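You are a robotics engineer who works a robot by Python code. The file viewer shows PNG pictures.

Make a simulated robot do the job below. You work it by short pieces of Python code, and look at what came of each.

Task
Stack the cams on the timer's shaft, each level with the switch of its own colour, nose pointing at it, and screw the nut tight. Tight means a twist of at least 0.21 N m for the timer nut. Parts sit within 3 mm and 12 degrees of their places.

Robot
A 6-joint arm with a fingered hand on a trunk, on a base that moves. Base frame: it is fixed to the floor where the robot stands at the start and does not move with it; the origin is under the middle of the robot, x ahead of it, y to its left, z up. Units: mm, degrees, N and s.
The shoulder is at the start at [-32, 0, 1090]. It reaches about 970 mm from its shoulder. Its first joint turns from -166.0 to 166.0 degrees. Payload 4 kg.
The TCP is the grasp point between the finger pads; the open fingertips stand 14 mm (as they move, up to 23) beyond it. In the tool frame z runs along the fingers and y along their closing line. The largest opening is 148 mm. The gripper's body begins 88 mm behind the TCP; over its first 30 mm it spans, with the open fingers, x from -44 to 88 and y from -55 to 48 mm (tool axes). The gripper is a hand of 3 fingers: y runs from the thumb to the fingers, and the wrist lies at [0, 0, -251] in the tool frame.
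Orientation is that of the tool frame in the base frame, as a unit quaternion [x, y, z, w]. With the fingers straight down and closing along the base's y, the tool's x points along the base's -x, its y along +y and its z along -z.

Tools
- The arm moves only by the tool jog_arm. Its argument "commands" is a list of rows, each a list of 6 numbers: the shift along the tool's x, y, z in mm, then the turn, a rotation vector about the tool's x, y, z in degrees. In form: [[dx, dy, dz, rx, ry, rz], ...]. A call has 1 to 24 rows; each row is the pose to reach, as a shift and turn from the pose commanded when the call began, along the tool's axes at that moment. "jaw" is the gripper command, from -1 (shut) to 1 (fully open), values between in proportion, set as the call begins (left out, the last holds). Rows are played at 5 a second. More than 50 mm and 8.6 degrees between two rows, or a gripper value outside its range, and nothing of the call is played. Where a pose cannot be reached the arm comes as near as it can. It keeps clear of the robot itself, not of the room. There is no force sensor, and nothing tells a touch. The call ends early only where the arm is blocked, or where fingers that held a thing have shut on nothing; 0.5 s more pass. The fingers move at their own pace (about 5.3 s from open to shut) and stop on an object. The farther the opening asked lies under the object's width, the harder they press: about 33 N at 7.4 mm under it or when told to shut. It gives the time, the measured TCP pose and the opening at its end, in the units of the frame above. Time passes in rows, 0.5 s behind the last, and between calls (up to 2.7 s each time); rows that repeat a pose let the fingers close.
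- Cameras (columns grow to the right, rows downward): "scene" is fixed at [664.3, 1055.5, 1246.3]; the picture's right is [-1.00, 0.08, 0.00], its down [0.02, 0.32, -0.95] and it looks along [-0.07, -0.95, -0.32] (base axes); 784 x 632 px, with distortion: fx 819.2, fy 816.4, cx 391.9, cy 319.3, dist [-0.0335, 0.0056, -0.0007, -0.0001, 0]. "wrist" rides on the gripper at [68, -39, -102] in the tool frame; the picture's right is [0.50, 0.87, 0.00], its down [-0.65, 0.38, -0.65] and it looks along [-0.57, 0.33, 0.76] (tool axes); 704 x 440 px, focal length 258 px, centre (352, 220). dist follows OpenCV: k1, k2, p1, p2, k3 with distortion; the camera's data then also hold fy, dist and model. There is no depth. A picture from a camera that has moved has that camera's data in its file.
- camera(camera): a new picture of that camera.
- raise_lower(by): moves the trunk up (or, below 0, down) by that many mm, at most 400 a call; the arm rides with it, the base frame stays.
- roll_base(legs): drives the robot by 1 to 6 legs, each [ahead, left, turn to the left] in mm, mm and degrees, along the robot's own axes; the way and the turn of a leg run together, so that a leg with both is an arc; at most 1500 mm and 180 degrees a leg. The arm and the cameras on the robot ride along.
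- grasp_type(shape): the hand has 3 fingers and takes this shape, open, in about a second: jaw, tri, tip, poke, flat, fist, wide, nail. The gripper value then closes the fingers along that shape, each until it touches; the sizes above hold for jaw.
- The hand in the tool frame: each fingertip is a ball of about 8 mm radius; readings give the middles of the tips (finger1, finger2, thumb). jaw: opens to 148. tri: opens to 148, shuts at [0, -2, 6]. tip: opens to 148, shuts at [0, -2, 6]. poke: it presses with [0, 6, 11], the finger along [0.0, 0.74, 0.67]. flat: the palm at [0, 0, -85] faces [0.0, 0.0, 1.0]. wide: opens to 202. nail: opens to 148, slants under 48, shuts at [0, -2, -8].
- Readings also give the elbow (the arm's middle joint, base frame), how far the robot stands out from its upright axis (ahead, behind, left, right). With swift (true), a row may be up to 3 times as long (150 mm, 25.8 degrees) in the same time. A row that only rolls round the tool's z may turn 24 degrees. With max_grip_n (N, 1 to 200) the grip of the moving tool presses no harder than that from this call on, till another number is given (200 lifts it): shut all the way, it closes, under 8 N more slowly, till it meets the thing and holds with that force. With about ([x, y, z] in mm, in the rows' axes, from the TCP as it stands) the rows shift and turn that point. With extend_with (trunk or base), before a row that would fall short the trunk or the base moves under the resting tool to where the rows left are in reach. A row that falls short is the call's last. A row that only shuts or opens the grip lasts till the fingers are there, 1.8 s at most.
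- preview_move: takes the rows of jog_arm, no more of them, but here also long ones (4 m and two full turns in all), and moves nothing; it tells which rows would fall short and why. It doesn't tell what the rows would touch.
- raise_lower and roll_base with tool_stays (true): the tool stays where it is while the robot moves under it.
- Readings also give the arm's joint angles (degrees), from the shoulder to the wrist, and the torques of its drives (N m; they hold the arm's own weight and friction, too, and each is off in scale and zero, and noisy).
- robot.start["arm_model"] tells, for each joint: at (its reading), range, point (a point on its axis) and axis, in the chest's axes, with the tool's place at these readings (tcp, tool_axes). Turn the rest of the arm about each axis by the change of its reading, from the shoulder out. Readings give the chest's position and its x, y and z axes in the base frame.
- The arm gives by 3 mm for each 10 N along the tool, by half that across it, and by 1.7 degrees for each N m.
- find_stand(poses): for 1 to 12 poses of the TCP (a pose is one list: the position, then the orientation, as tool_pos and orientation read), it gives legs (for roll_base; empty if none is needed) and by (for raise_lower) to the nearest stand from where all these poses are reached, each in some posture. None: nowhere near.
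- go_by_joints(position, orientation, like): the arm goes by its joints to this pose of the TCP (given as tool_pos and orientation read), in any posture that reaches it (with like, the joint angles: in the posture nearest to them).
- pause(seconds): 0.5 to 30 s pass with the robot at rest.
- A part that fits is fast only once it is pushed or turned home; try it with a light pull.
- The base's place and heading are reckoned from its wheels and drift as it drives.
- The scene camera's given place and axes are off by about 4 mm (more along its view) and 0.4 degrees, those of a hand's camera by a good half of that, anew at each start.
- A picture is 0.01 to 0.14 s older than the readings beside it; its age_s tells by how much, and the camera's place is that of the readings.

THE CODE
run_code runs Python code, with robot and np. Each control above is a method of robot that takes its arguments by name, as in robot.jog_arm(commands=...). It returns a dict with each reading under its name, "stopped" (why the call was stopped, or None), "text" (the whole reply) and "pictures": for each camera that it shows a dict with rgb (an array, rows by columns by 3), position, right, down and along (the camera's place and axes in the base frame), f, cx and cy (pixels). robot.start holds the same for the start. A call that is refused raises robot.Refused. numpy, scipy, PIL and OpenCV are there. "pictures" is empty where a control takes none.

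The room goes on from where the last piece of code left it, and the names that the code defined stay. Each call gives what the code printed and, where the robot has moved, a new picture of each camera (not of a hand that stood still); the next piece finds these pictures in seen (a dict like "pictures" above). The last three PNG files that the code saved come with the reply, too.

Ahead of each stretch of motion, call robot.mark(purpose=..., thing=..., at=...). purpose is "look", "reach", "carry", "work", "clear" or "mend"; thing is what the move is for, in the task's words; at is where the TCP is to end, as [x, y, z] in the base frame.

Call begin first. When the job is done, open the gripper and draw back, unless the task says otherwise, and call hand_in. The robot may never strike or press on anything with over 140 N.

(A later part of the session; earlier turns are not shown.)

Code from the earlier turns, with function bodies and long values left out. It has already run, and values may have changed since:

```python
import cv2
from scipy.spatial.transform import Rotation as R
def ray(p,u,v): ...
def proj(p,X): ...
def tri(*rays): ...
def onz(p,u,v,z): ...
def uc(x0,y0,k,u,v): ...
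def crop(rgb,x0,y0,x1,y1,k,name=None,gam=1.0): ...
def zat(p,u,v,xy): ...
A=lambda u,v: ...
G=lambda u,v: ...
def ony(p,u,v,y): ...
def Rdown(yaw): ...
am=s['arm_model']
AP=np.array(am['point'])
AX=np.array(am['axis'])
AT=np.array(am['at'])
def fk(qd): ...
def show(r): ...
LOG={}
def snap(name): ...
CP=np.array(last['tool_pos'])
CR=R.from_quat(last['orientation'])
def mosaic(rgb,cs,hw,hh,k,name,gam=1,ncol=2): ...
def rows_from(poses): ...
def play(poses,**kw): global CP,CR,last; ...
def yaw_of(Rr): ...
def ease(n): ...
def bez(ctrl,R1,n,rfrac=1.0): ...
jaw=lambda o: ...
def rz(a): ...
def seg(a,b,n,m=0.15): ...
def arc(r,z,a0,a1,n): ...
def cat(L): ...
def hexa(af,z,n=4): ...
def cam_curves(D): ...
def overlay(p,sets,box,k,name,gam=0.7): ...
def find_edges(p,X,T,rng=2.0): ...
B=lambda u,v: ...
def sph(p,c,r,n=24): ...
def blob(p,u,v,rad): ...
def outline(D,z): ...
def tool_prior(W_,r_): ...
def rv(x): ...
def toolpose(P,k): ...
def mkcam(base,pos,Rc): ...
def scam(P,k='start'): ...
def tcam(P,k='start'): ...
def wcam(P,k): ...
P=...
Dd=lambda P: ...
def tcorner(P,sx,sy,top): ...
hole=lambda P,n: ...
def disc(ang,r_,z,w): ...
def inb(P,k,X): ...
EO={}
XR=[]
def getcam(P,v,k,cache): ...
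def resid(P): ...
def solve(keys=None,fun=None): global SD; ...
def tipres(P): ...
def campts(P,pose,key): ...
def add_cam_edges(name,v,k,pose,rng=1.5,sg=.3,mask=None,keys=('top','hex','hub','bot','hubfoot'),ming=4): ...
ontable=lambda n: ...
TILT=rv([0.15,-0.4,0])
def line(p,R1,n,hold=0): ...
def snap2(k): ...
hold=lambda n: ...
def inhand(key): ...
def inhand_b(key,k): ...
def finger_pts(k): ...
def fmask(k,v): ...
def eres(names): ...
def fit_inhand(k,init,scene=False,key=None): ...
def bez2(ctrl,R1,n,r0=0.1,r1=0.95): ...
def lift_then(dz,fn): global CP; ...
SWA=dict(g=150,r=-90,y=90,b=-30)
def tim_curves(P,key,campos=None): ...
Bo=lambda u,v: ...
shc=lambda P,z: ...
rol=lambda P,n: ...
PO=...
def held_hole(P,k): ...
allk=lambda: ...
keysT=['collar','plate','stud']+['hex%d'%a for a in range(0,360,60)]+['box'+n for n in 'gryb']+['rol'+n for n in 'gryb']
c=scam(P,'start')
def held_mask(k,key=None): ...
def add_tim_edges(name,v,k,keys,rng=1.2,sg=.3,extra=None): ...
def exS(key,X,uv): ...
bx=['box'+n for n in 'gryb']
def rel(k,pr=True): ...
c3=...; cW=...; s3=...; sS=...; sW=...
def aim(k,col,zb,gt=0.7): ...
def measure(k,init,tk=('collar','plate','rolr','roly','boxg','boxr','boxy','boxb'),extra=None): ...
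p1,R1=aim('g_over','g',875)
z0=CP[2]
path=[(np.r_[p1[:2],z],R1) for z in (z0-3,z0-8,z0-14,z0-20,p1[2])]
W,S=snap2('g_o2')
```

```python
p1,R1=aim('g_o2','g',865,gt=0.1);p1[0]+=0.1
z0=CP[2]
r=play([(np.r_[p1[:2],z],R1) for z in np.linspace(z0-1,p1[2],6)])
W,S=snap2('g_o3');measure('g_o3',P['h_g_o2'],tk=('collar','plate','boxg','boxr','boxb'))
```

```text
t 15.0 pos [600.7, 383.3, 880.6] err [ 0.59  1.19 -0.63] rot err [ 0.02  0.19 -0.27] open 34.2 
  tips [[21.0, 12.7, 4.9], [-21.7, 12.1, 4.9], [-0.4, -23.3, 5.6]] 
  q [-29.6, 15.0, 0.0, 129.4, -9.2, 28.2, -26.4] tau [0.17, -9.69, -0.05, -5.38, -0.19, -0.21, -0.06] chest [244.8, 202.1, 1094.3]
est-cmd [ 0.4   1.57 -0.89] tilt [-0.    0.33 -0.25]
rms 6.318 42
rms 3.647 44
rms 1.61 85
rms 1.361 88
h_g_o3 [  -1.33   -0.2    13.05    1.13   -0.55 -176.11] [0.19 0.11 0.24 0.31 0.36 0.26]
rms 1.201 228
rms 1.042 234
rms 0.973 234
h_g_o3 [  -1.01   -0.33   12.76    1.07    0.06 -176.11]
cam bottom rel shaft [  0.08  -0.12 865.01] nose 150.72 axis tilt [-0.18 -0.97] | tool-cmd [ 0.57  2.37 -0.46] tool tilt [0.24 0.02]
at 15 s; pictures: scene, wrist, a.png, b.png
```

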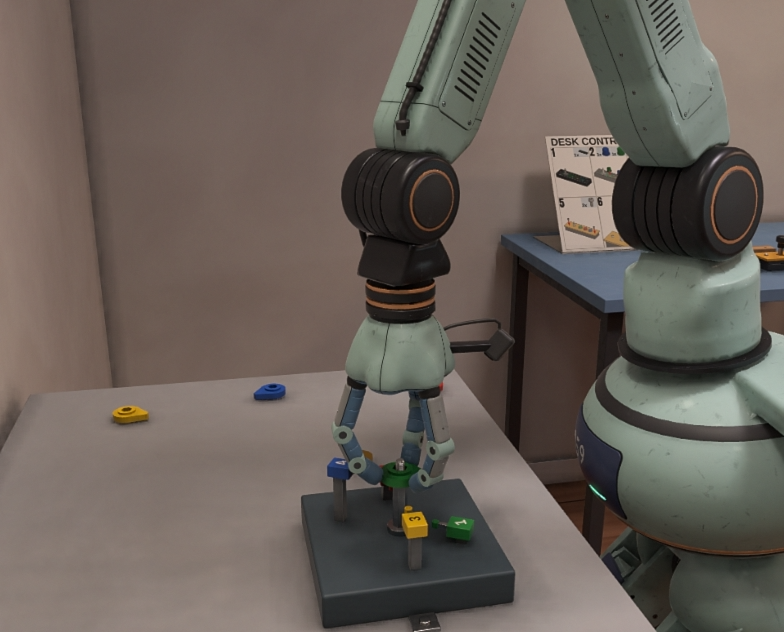

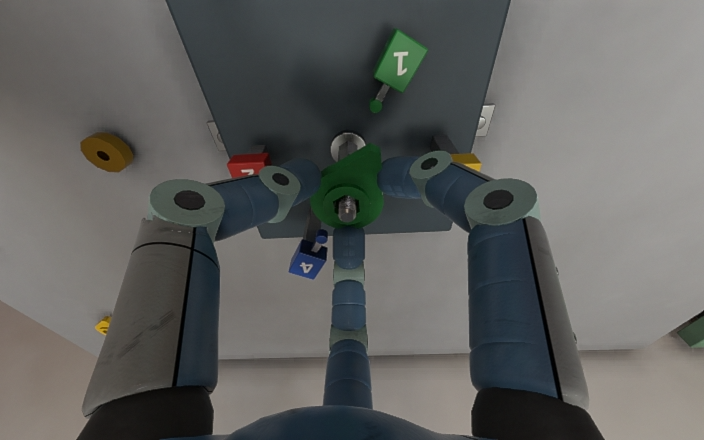

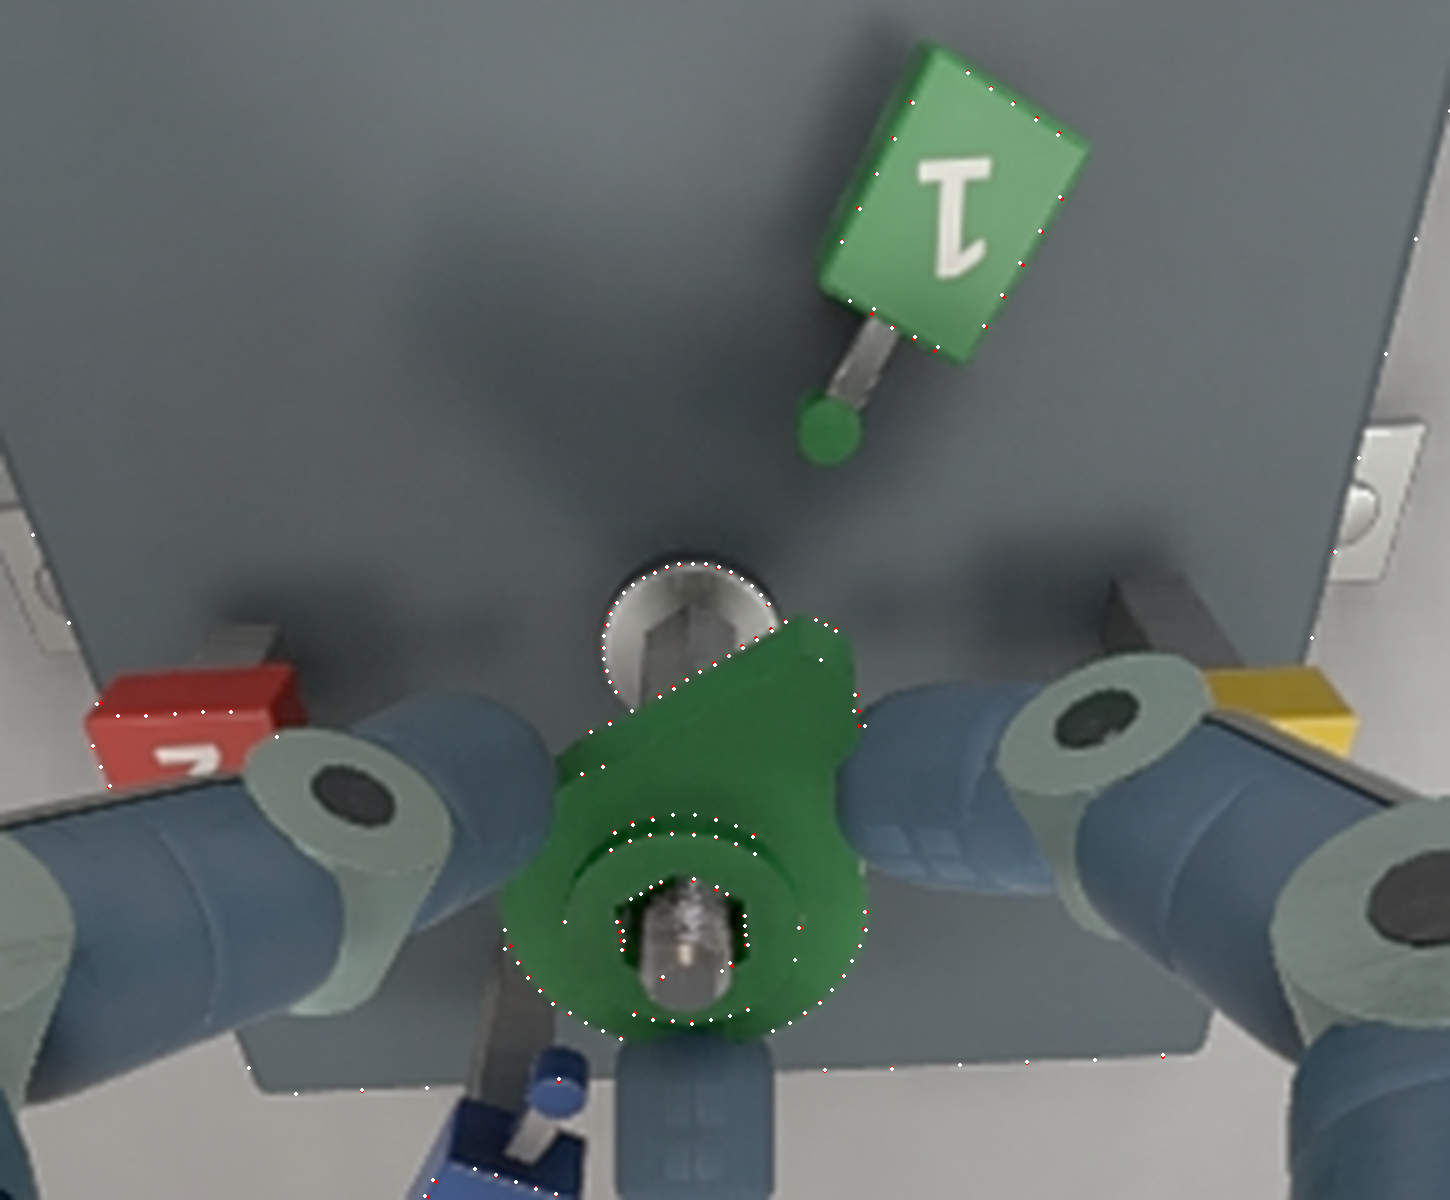

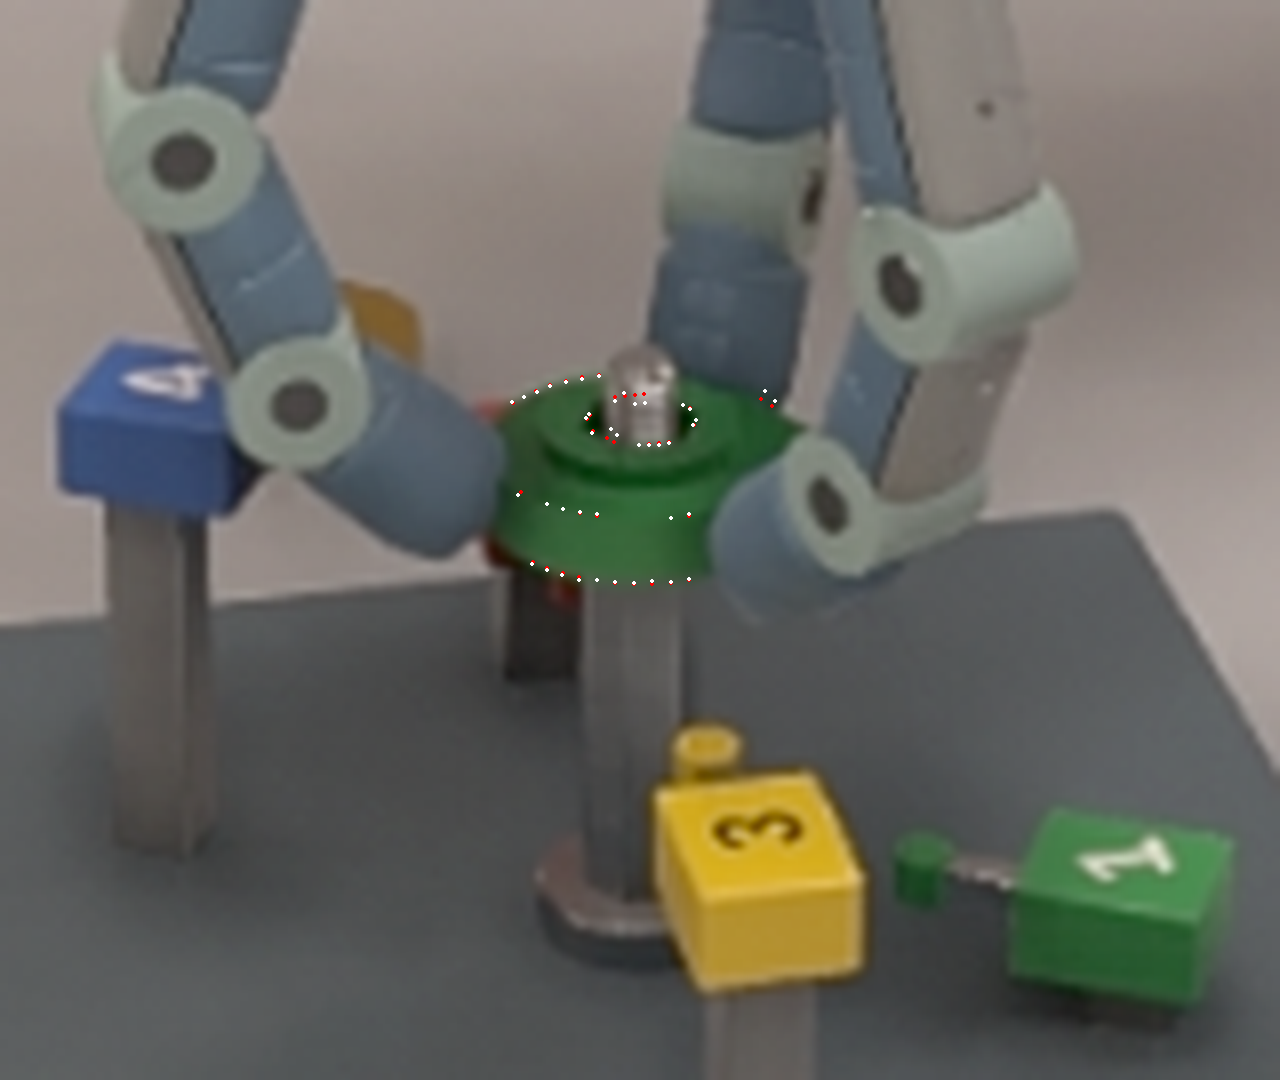

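```python
p1=CP+[-0.35,-0.2,-22]
robot.mark(purpose='carry',thing='green cam',at=(CP+[-.35,-.2,-47]).round(1).tolist())
r=play([(np.r_[p1[:2],z],CR) for z in np.linspace(CP[2]-2.5,p1[2],6)])
W,S=snap2('g_o4')
def quick(W,S):
    crop(W['rgb'],230,70,470,290,5,'a.png',0.6);crop(S['rgb'],320,430,490,570,7,'b.png',0.7)
quick(W,S)
```

```text
t 16.7 pos [600.0, 383.5, 859.0] err [ 0.24  1.59 -0.23] rot err [ 0.1   0.06 -0.27] open 34.1 
  tips [[22.3, 11.8, 4.7], [-19.8, 11.6, 4.6], [-0.4, -23.3, 5.6]] 
  q [-29.1, 18.0, 0.0, 129.9, -10.2, 24.6, -25.6] tau [2.16, -9.2, 0.0, -3.49, -0.38, 0.82, -0.07] chest [244.6, 202.5, 1094.3]
est-cmd [ 0.48  1.75 -0.54] tilt [ 0.06  0.25 -0.34]
at 17 s; pictures: scene, wrist, a.png, b.png
```

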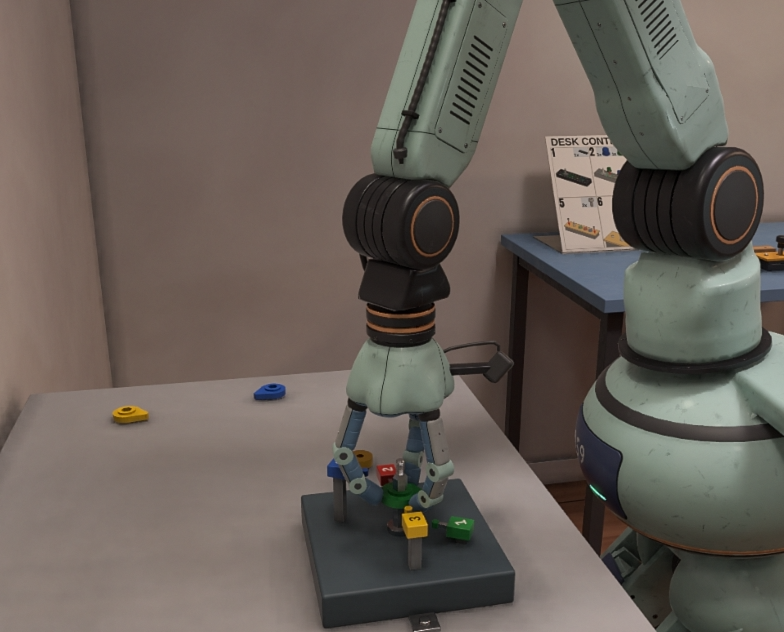

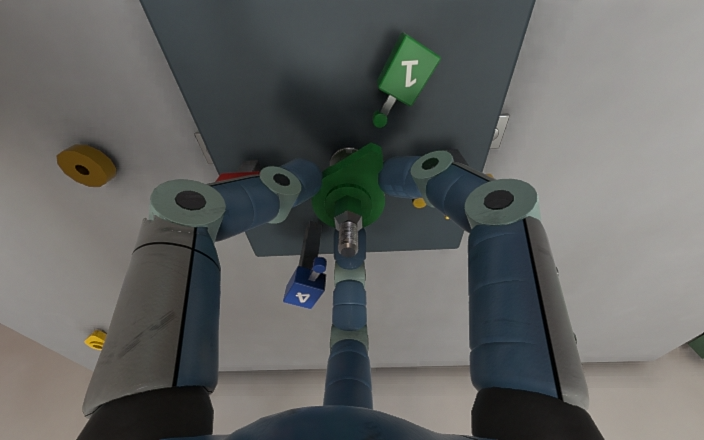

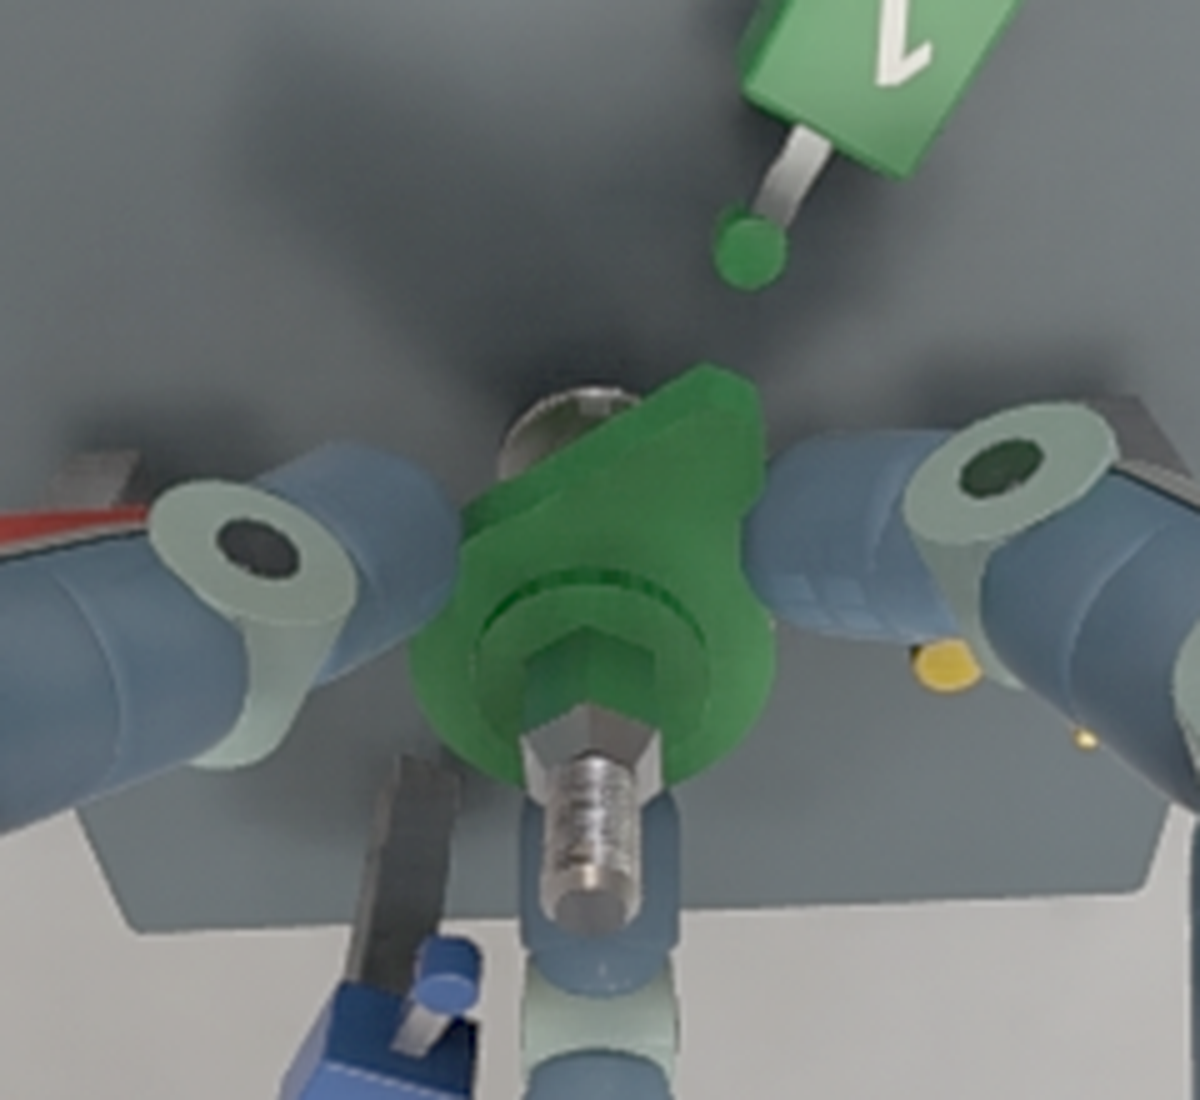

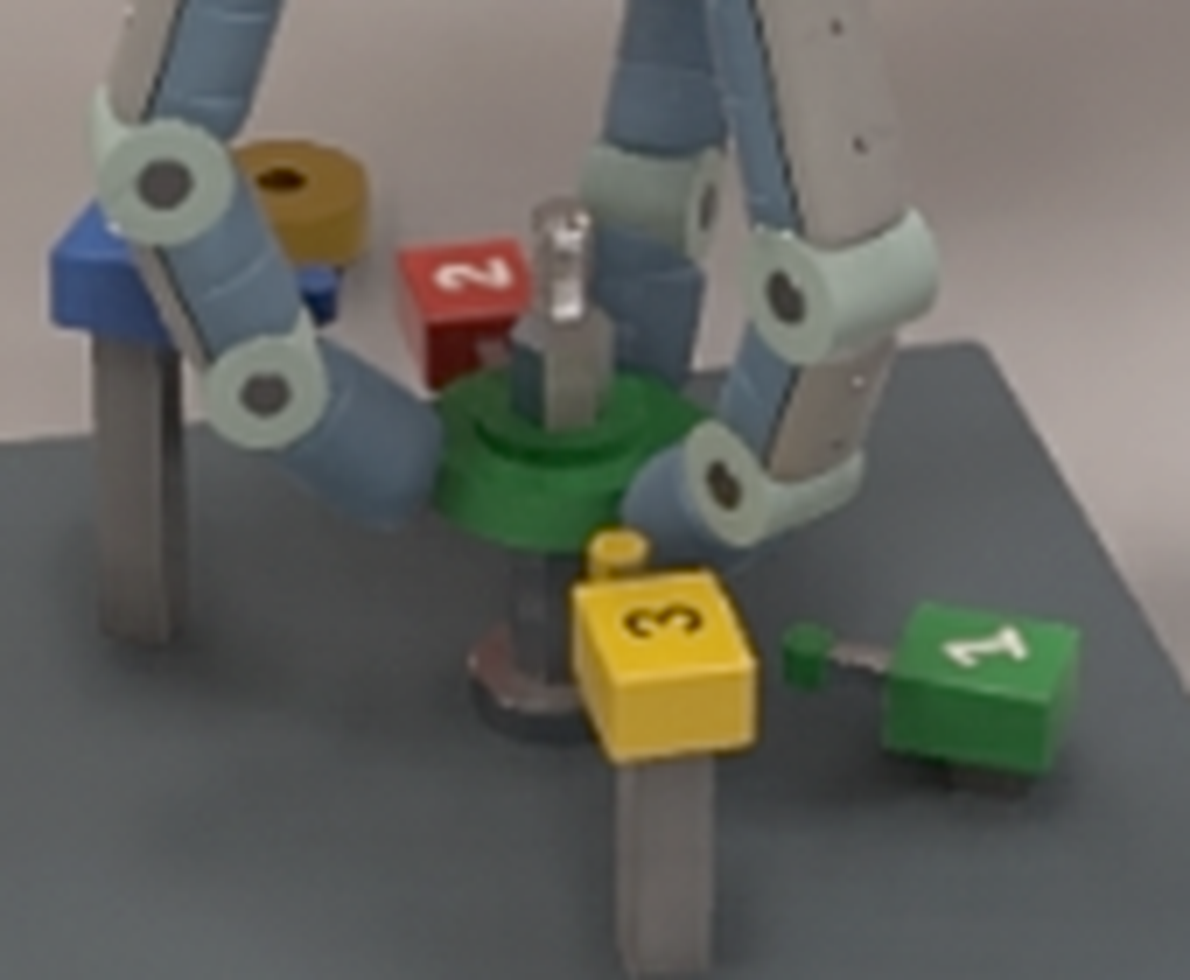

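```python
def jac(r_):
    qd=np.array(r_['joint angles']);Cm=np.array(r_['chest axes']).T;p0,M0=fk(qd);J=np.zeros((6,7))
    for j in range(7):
        q2=qd.copy();q2[j]+=.01;p,M=fk(q2);J[:3,j]=Cm@(p-p0)/np.radians(.01)/1000;J[3:,j]=Cm@R.from_matrix(M@M0.T).as_rotvec()/np.radians(.01)
    return J
def gfeat(r_):
    qd=np.array(r_['joint angles']);up=np.array(r_['chest axes'])[:,2]
    def hs(qd):
        out=[]
        for pt,jm in((AP[3],1),(AP[5],3),(np.array(am['tcp']),5)):
            p=pt.copy()
            for j in range(jm,-1,-1):
                if j!=2:p=AP[j]+R.from_rotvec(AX[j]*np.radians(qd[j]-AT[j])).apply(p-AP[j])
            out.append(p@up/1000)
        return np.array(out)
    return np.array([(hs(qd+.01*np.eye(7)[j])-hs(qd))/np.radians(.01) for j in range(7)])
free=['start','base','g_hover','g_down','g_shut','g_over','g_o2'];TS=np.array([.5,.4,1,.3,.06,.06,.03])
Ag=np.vstack([np.c_[gfeat(LOG[k]['r']),np.eye(7)]/TS[:,None] for k in free]);bg=np.concatenate([LOG[k]['r']['joint torques']/TS for k in free])
GM=np.linalg.lstsq(Ag,bg,rcond=None)[0];print(GM,np.std(Ag@GM-bg))
def force(r_):
    dt=np.array(r_['joint torques'])-np.c_[gfeat(r_),np.eye(7)]@GM;J=jac(r_)[[0,1,2,5]]
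    return np.linalg.lstsq(J.T/TS[:,None],dt/TS,rcond=None)[0]
for k in LOG: print(k,force(LOG[k]['r']))
```

```text
[ 19.2   35.24 -12.46   0.76   2.67  -0.03  -1.07   0.04  -0.18  -0.08] 0.8204911646003968
base [ 0.26  0.07 -0.33  0.06]
g_hover [ 0.22  0.12 -0.67 -0.01]
start [-0.15  0.07 -0.   -0.03]
g_down [ 0.08 -0.42 -0.4  -0.03]
g_shut [ 0.05 -0.25 -0.2   0.01]
g_over [-0.01 -0.14  1.38 -0.01]
g_o2 [-0.51  0.04  1.21  0.01]
g_o3 [ 1.04 -1.38  0.08 -0.01]
g_o4 [-0.53 -5.81  0.59 -0.01]
at 17 s; pictures: none, as the robot has not moved
```

```python
p1=CP+[0.1,1.0,-25.2]
r=play([(np.r_[p1[:2],z],CR) for z in CP[2]-np.array([2,7,12,17,21,23.5,25.2])])
W,S=snap2('g_o5');quick(W,S);print(force(r),CP)
```

```text
t 18.3 pos [600.9, 384.4, 835.4] err [1.04 1.49 1.37] rot err [-0.01  0.08 -0.27] open 34.7 
  tips [[21.3, 12.2, 4.9], [-20.9, 12.4, 5.0], [0.2, -22.9, 5.1]] 
  q [-29.0, 21.8, 0.0, 129.8, -12.1, 21.0, -23.8] tau [-0.77, -10.45, 0.04, -4.32, -0.07, 0.15, -0.06] chest [244.7, 202.1, 1094.3]
est-cmd [1.01 1.42 0.53] tilt [-0.04  0.32 -0.26]
[-0.67 -1.29  2.02 -0.  ] [599.86 382.91 834.03]
at 18 s; pictures: scene, wrist, a.png, b.png
```

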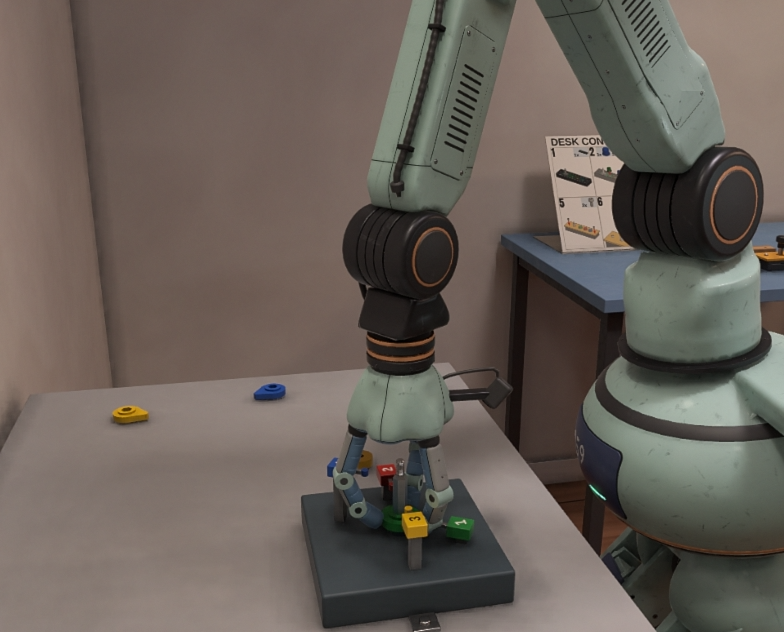

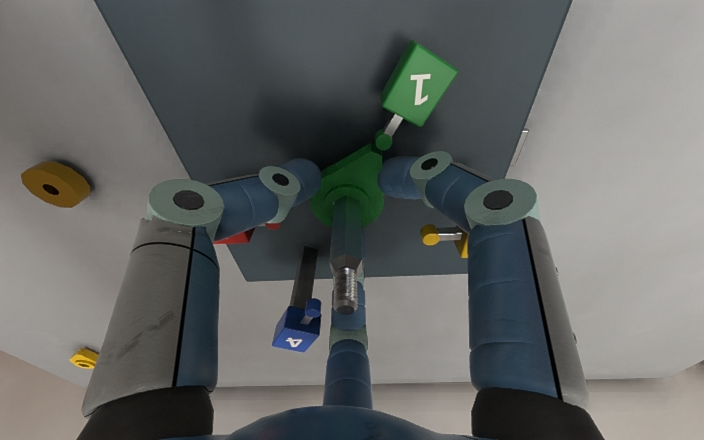

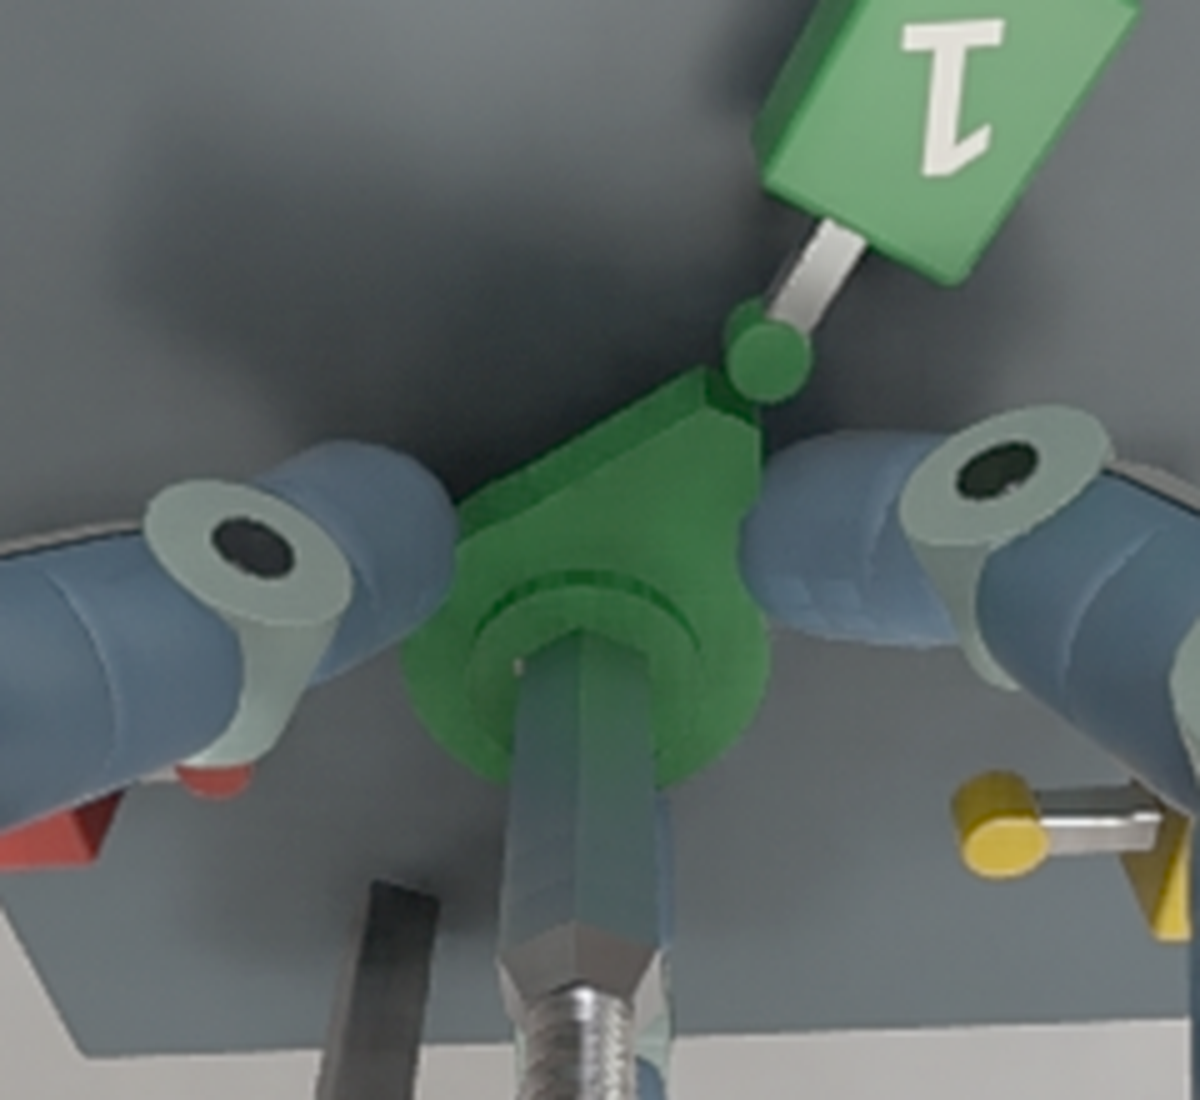

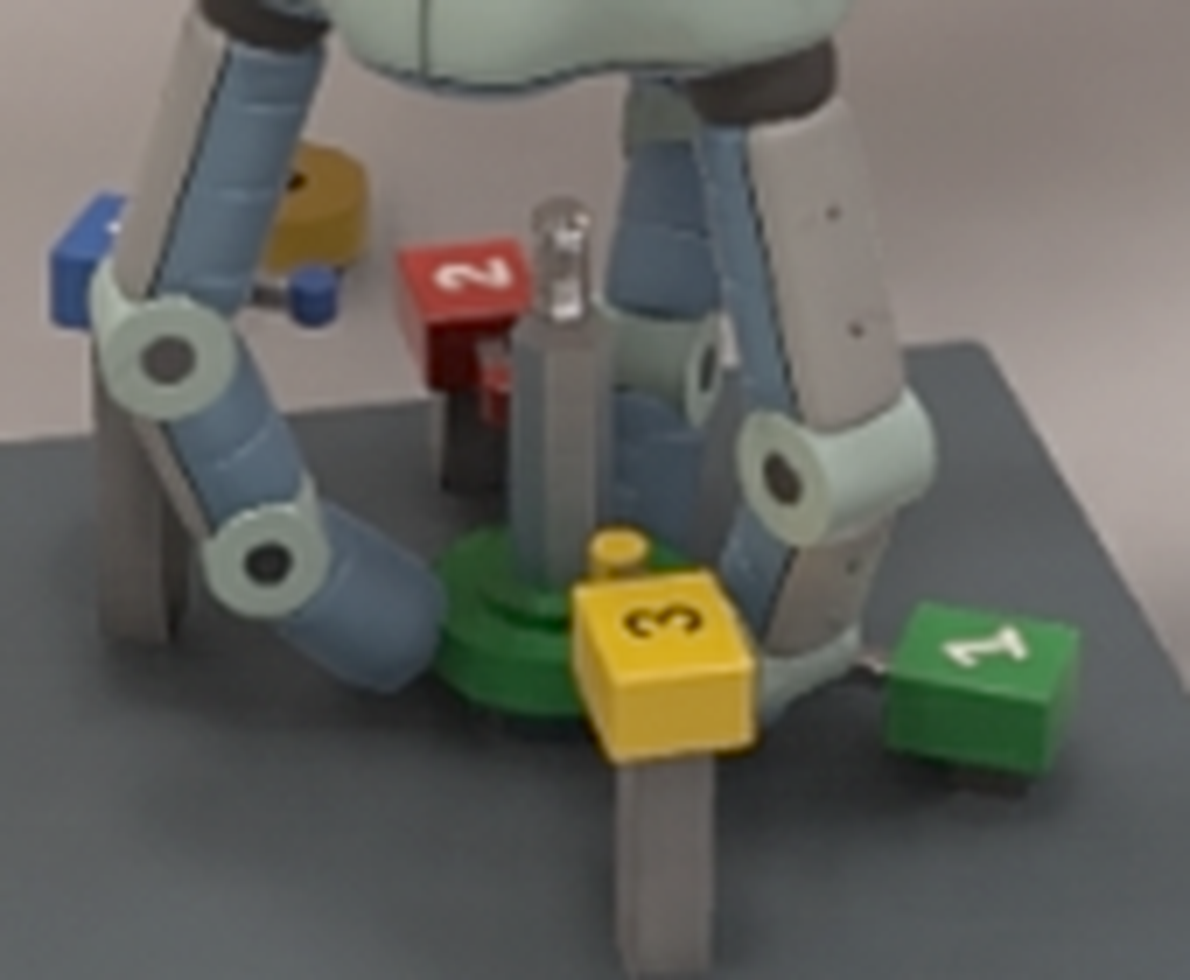

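```python
r=play([(CP+[0.1,0.15,-1.3],CR)]);print(force(r))
robot.mark(purpose='clear',thing='green cam',at=[600,383,908])
r=play(hold(1),jaw=jaw(48))
W,S=snap2('g_rel')
print(P['r'])
if r['opening']>43:
    psi=P['r'][2];u=lambda a:np.array([np.cos(np.radians(a)),np.sin(np.radians(a)),0])
    r=play([(CP+[0,0,d],CR) for d in (5,15,30,50,72)])
    W,S=snap2('g_up')
    tgt=np.r_[P['r'][:2],828]+2.1*u(psi+30)
    robot.mark(purpose='reach',thing='red cam',at=tgt.round(1).tolist())
    path=bez2([CP+[0,-10,40],[560,150,930],tgt+[0,0,80],tgt],TILT*Rdown(psi),15,0.15)
    print(np.array([p for p,_ in path])[:5])
    r=play(path,jaw=jaw(54))
    W,S=snap2('r_hover');crop(S['rgb'],320,430,490,570,7,'b.png',0.7)
```

```text
t 18.6 pos [600.8, 384.5, 835.1] err [0.84 1.44 2.37] rot err [-0.01  0.08 -0.27] open 34.6 
  tips [[21.3, 12.2, 4.9], [-20.9, 12.4, 5.0], [0.2, -22.9, 5.1]] 
  q [-29.1, 21.9, 0.0, 129.8, -12.2, 20.9, -23.6] tau [-0.37, -8.85, -0.18, -3.68, -0.06, -0.18, -0.04] chest [244.6, 201.9, 1094.4]
[ 0.32 -0.61 -3.9  -0.02]
t 19.7 pos [601.2, 385.1, 833.0] err [1.24 2.04 0.27] rot err [-0.01  0.08 -0.27] open 47.9 
  tips [[28.1, 16.4, 6.2], [-28.4, 16.2, 5.9], [0.2, -32.0, 5.8]] 
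  q [-29.0, 22.1, 0.0, 129.8, -12.3, 20.7, -23.5] tau [-0.91, -10.55, -0.14, -4.23, 0.04, -0.09, -0.1] chest [244.8, 202.0, 1094.3]
est-cmd [ 0.94  1.36 -0.63] tilt [-0.09  0.25 -0.28]
[519.31 -26.06 -62.3 ]
t 21.2 pos [598.3, 383.4, 903.7] err [-1.66  0.34 -1.03] rot err [ 0.1   0.06 -0.27] open 47.6 
  tips [[28.1, 16.4, 6.2], [-26.9, 16.7, 6.0], [0.2, -32.0, 5.8]] 
  q [-30.1, 11.5, 0.0, 129.2, -8.5, 31.7, -26.8] tau [-0.42, -8.78, 0.0, -6.51, 0.07, 0.05, -0.1] chest [244.8, 202.0, 1094.3]
est-cmd [-1.53  0.88 -1.29] tilt [ 0.06  0.26 -0.25]
[[598.17 370.08 916.5 ]
 [594.42 347.72 922.7 ]
 [589.59 320.32 926.05]
 [583.93 289.15 927.43]
 [577.61 255.16 927.17]]
t 24.5 pos [521.2, -25.3, 828.0] err [0.11 1.88 0.  ] rot err [-0.03 -0.07 -0.12] open 53.4 
  tips [[30.8, 17.1, 6.2], [-30.3, 18.5, 5.8], [0.0, -35.3, 5.8]] 
  q [43.4, 21.3, 0.0, 137.2, 24.9, 16.0, -94.5] tau [3.35, -9.7, -0.03, -3.56, 0.1, -0.24, -0.1] chest [244.9, 201.9, 1094.3]
est-cmd [-0.28  1.67 -0.76] tilt [ 0.16 -0.43 -0.11]
at 25 s; pictures: scene, wrist, b.png
```

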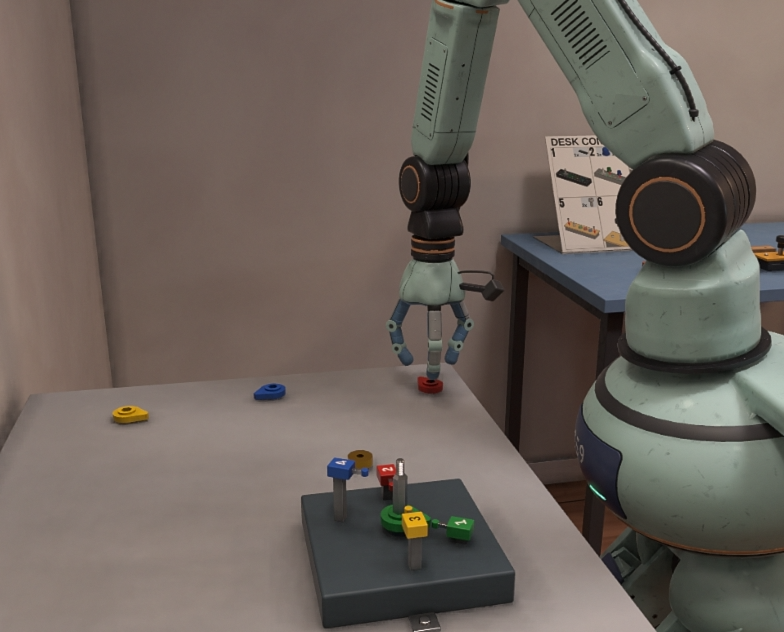

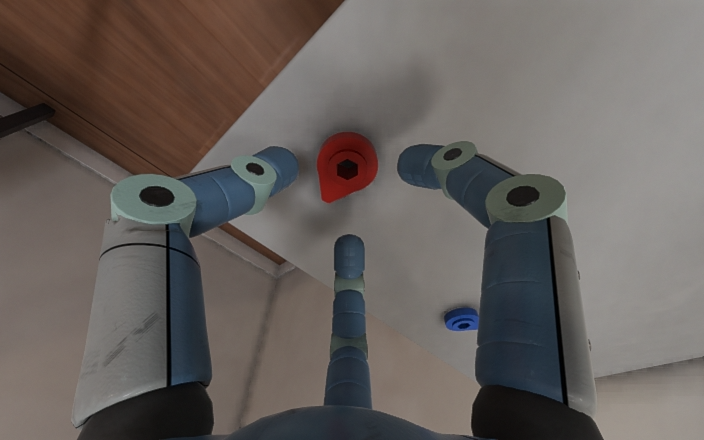

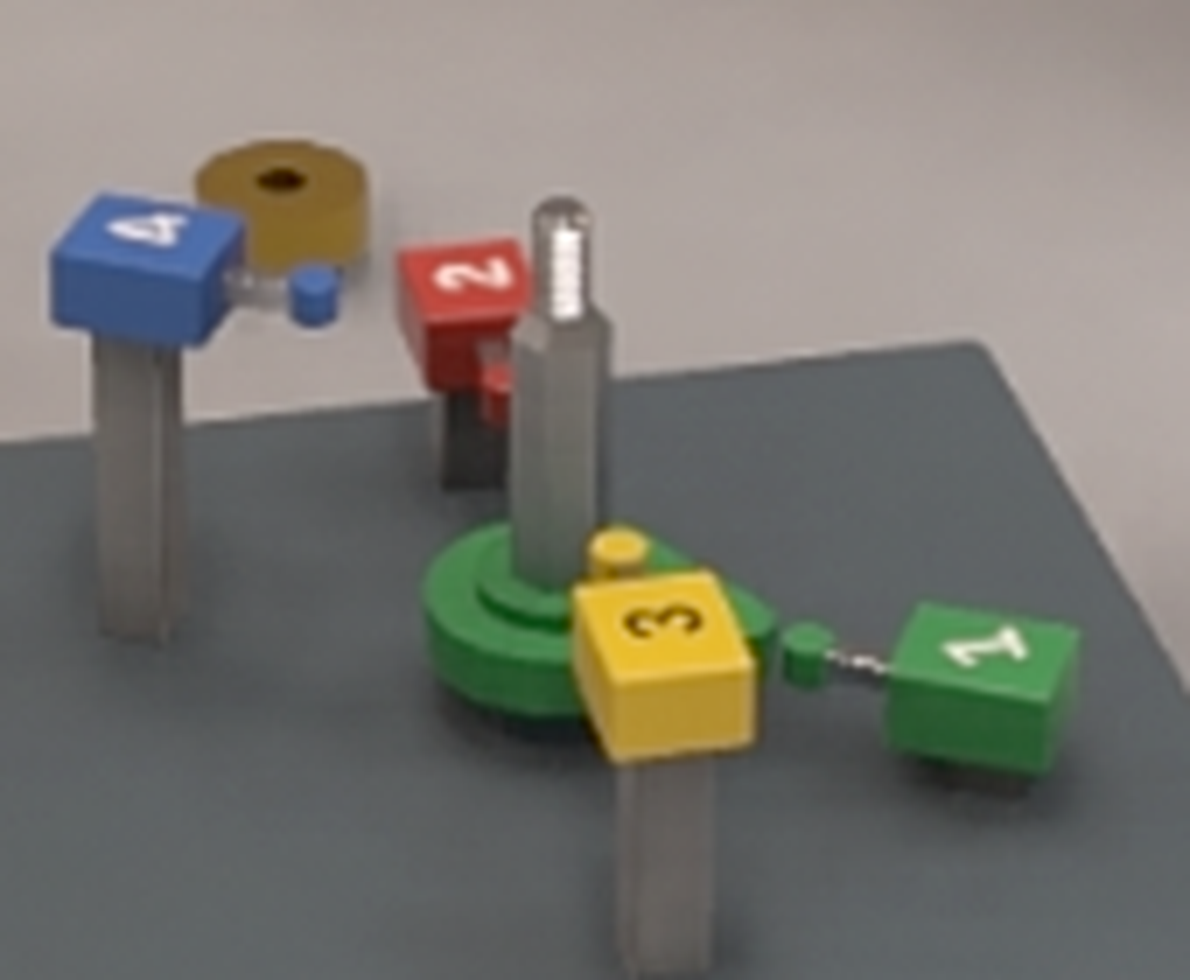

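```python
def locate(k,n):
    for rng in (4,2.5,1.5):
        c,sets=add_cam_edges(n+'Wh','W',k,ontable(n),rng=rng,mask=fmask(k,'W'),keys=('top','hex') if rng>2 else ('top','hex','hub','bot','hubfoot'))
        n0=P[n].copy()
        solve([n,'T_'+k],lambda Q:np.r_[eres((n+'Wh',n+'S'))(Q),Q['T_'+k]/[.9,.9,.7,.15,.15,.15]])
    p_,R_=toolpose(P,k);off=p_-LOG[k]['cmd'][0]
    print(n,P[n],SD[n],'tool-cmd',off,'rot',(R_*LOG[k]['cmd'][1].inv()).as_rotvec(degrees=True))
    overlay(c,sets,(295,110,405,220),9,'a.png');return off
off=locate('r_hover','r')
```

```text
rms 3.134 128
rms 0.522 128
rms 0.499 168
r [519.51 -26.1  -62.43] [0.24 0.26 0.25] tool-cmd [-1.06  1.6  -0.35] rot [-0.    0.02 -0.11]
at 25 s; pictures: a.png
```

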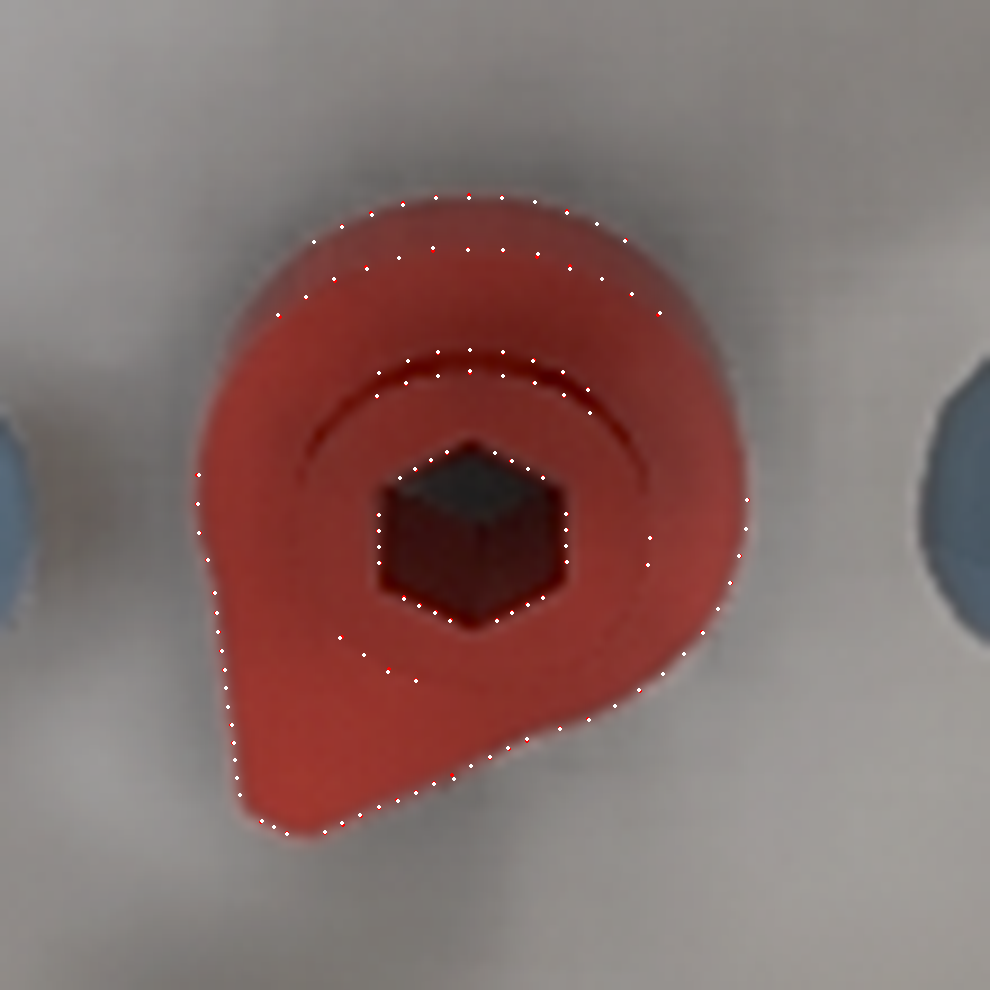

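```python
psi=-63
tgt=np.r_[P['r'][:2],794]+2.0*u(psi+30)+0.4*u(psi+270)-off
robot.mark(purpose='reach',thing='red cam',at=tgt.round(1).tolist())
r=play(bez([tgt+[0,0,20],tgt],Rdown(psi),5),jaw=jaw(47))
r=play(hold(1),jaw=-1,max_grip_n=12)
W,S=snap2('r_shut')
fit_inhand('r_shut',[1.4,0,12,0,0,-3])
```

```text
t 25.9 pos [521.1, -26.7, 794.9] err [-0.8   2.27  0.55] rot err [ 0.26 -0.02  0.23] open 46.7 
  tips [[26.0, 15.3, 5.5], [-25.6, 16.5, 6.1], [0.1, -31.2, 5.2]] 
  q [42.7, 27.3, 0.0, 136.1, 32.4, 11.9, -101.1] tau [2.81, -9.3, -0.01, -2.47, 0.0, -0.17, -0.08] chest [244.6, 202.2, 1094.4]
t 27.4 pos [521.1, -27.1, 795.3] err [-0.8   1.87  0.95] rot err [0.12 0.2  0.07] open 35.2 
  tips [[17.8, 11.4, 4.9], [-19.2, 12.9, 4.8], [0.0, -24.5, 5.5]] 
  q [42.7, 27.4, 0.0, 136.1, 31.6, 11.8, -100.2] tau [1.31, -9.69, 0.02, -2.45, 0.02, 0.02, -0.04] chest [244.6, 202.0, 1094.3]
est-cmd [-1.18  1.64 -0.37] tilt [0.16 0.21 0.14]
rms 5.64 45
rms 0.685 65
rms 0.562 95
rms 0.564 95
h_r_shut [-0.65 -0.93 12.19  2.39  0.38 -6.13] [0.2  0.13 0.25 0.34 0.26 0.23]
at 27 s; pictures: scene, wrist, a.png
```

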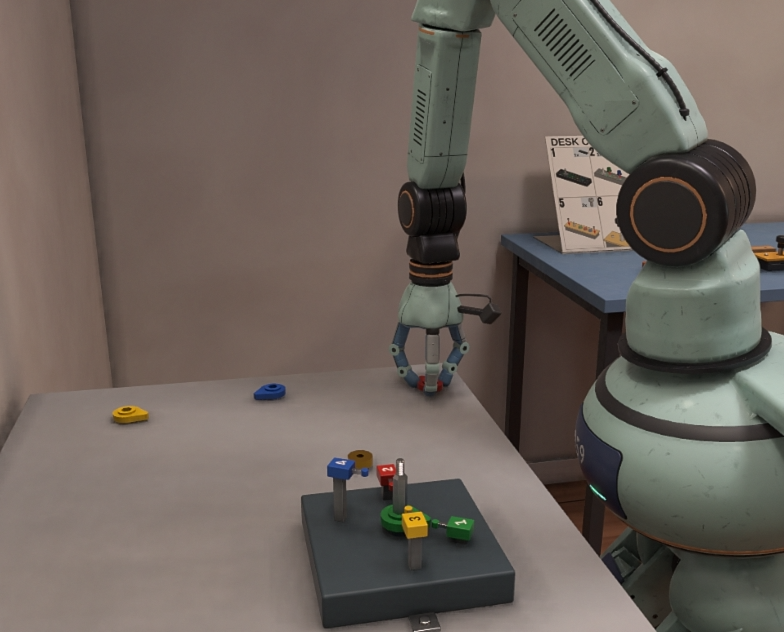

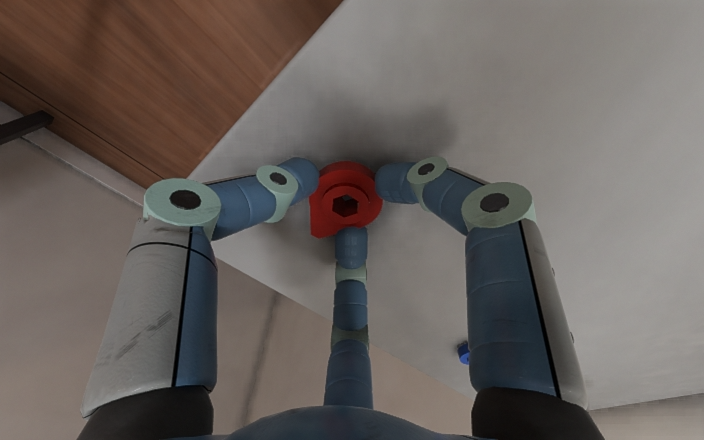

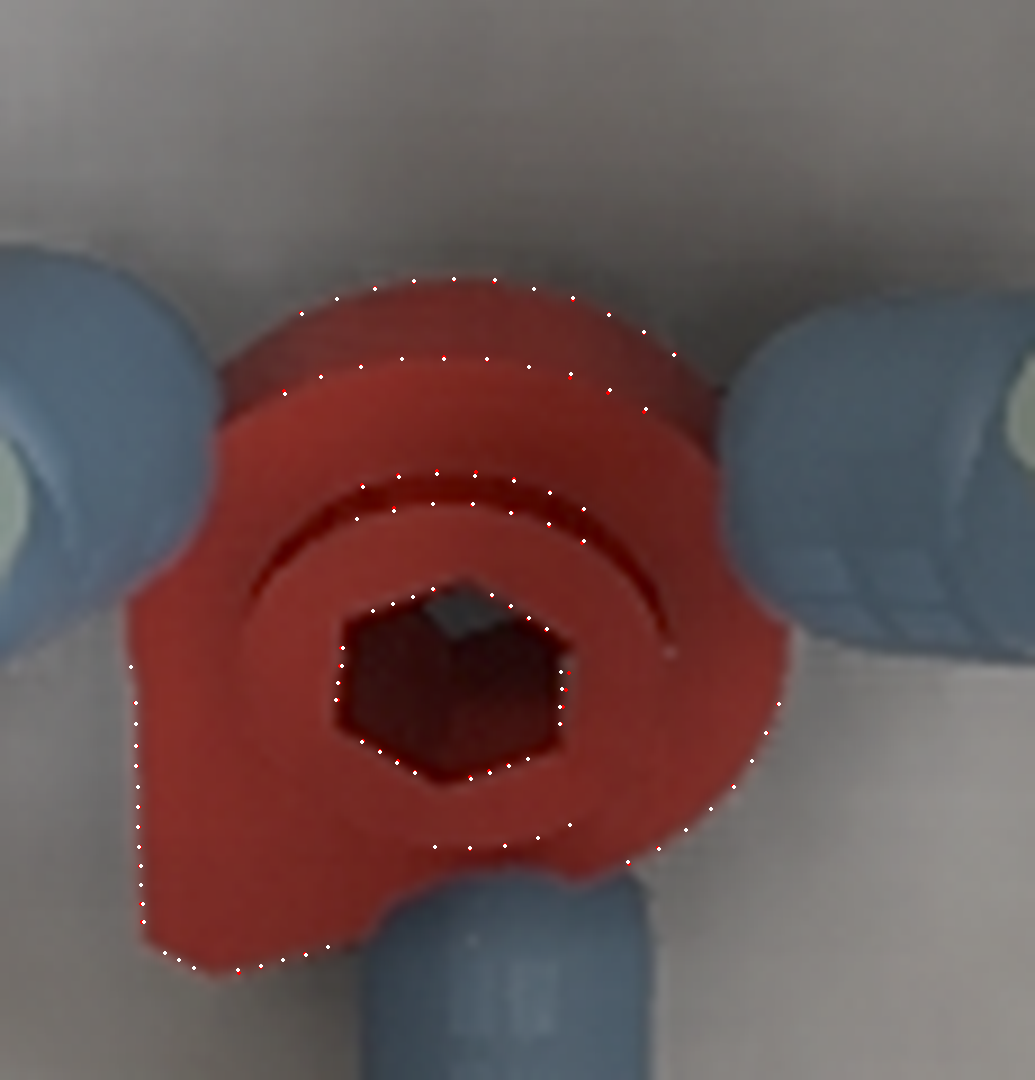

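```python
def clearance(k,col):
    o,M=inhand('h_'+k)(P);Fp=finger_pts(k);lv='gryb'.index(col);out={}
    for n in 'gryb':
        dz=('gryb'.index(n)-lv)*14
        e=rz(SWA[n]-SWA[col])[:,0];Q=(Fp-o)@M
        top=dz+7.6;dd=np.hypot(np.clip(np.linalg.norm(Q[:,:2]-34.48*e[:2],axis=1)-3.45,0,None),np.clip(Q[:,2]-top,0,None))-8.6
        Q2=Q@rz(SWA[n]-SWA[col]);db=np.linalg.norm(np.c_[np.clip(np.abs(Q2[:,0]-58)-11,0,None),np.clip(np.abs(Q2[:,1])-9,0,None),np.clip(Q[:,2]-top-2.6,0,None)],axis=1)-9
        out[n]=(round(dd.min(),1),round(db.min(),1))
    return out
print(clearance('g_over','g'),clearance('g_o5','g') if 'h_g_o5' in P else '')
print(clearance('r_shut','r'))
def f2_lateral(k):
    c=tcam(P,k);Fp=finger_pts(k)[14:28];out=[]
    for X in Fp[[1,3,5,9,13]]:
        v=int(round(proj(c,X)[0,1]));row=c['rgb'][v-1:v+2,322:380].astype(float).mean(0);g=np.linalg.norm(np.diff(row,axis=0),axis=1);x=np.arange(len(g))+322.5;e=[]
        for sl in (slice(4,18),slice(38,52)):
            i=g[sl].argmax()+sl.start;w=g[i-1:i+2];uu=(w*x[i-1:i+2]).sum()/w.sum();o,d=ray(c,uu,v);Y=o+d*np.dot(X-o,c['along'])/np.dot(d,c['along']);e.append(Y@[.5,.866,0])
        out.append(np.round(e,1).tolist())
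    return out
print(f2_lateral('r_shut'));print(f2_lateral('g_shut'))
crop(S['rgb'],380,320,480,410,11,'b.png',.7)
```

```text
{'g': (np.float64(7.1), np.float64(13.1)), 'r': (np.float64(7.6), np.float64(12.8)), 'y': (np.float64(3.5), np.float64(3.9)), 'b': (np.float64(3.9), np.float64(4.8))} 
{'g': (np.float64(13.2), np.float64(21.4)), 'r': (np.float64(11.6), np.float64(18.2)), 'y': (np.float64(3.9), np.float64(6.2)), 'b': (np.float64(-1.5), np.float64(-2.1))}
[[-7.7, 10.1], [-6.6, 9.4], [-7.6, 9.3], [-7.8, 9.4], [-8.9, 9.8]]
[[-8.2, 9.7], [-7.3, 8.7], [-8.0, 9.1], [-8.2, 9.2], [-9.1, 9.6]]
at 27 s; pictures: b.png
```

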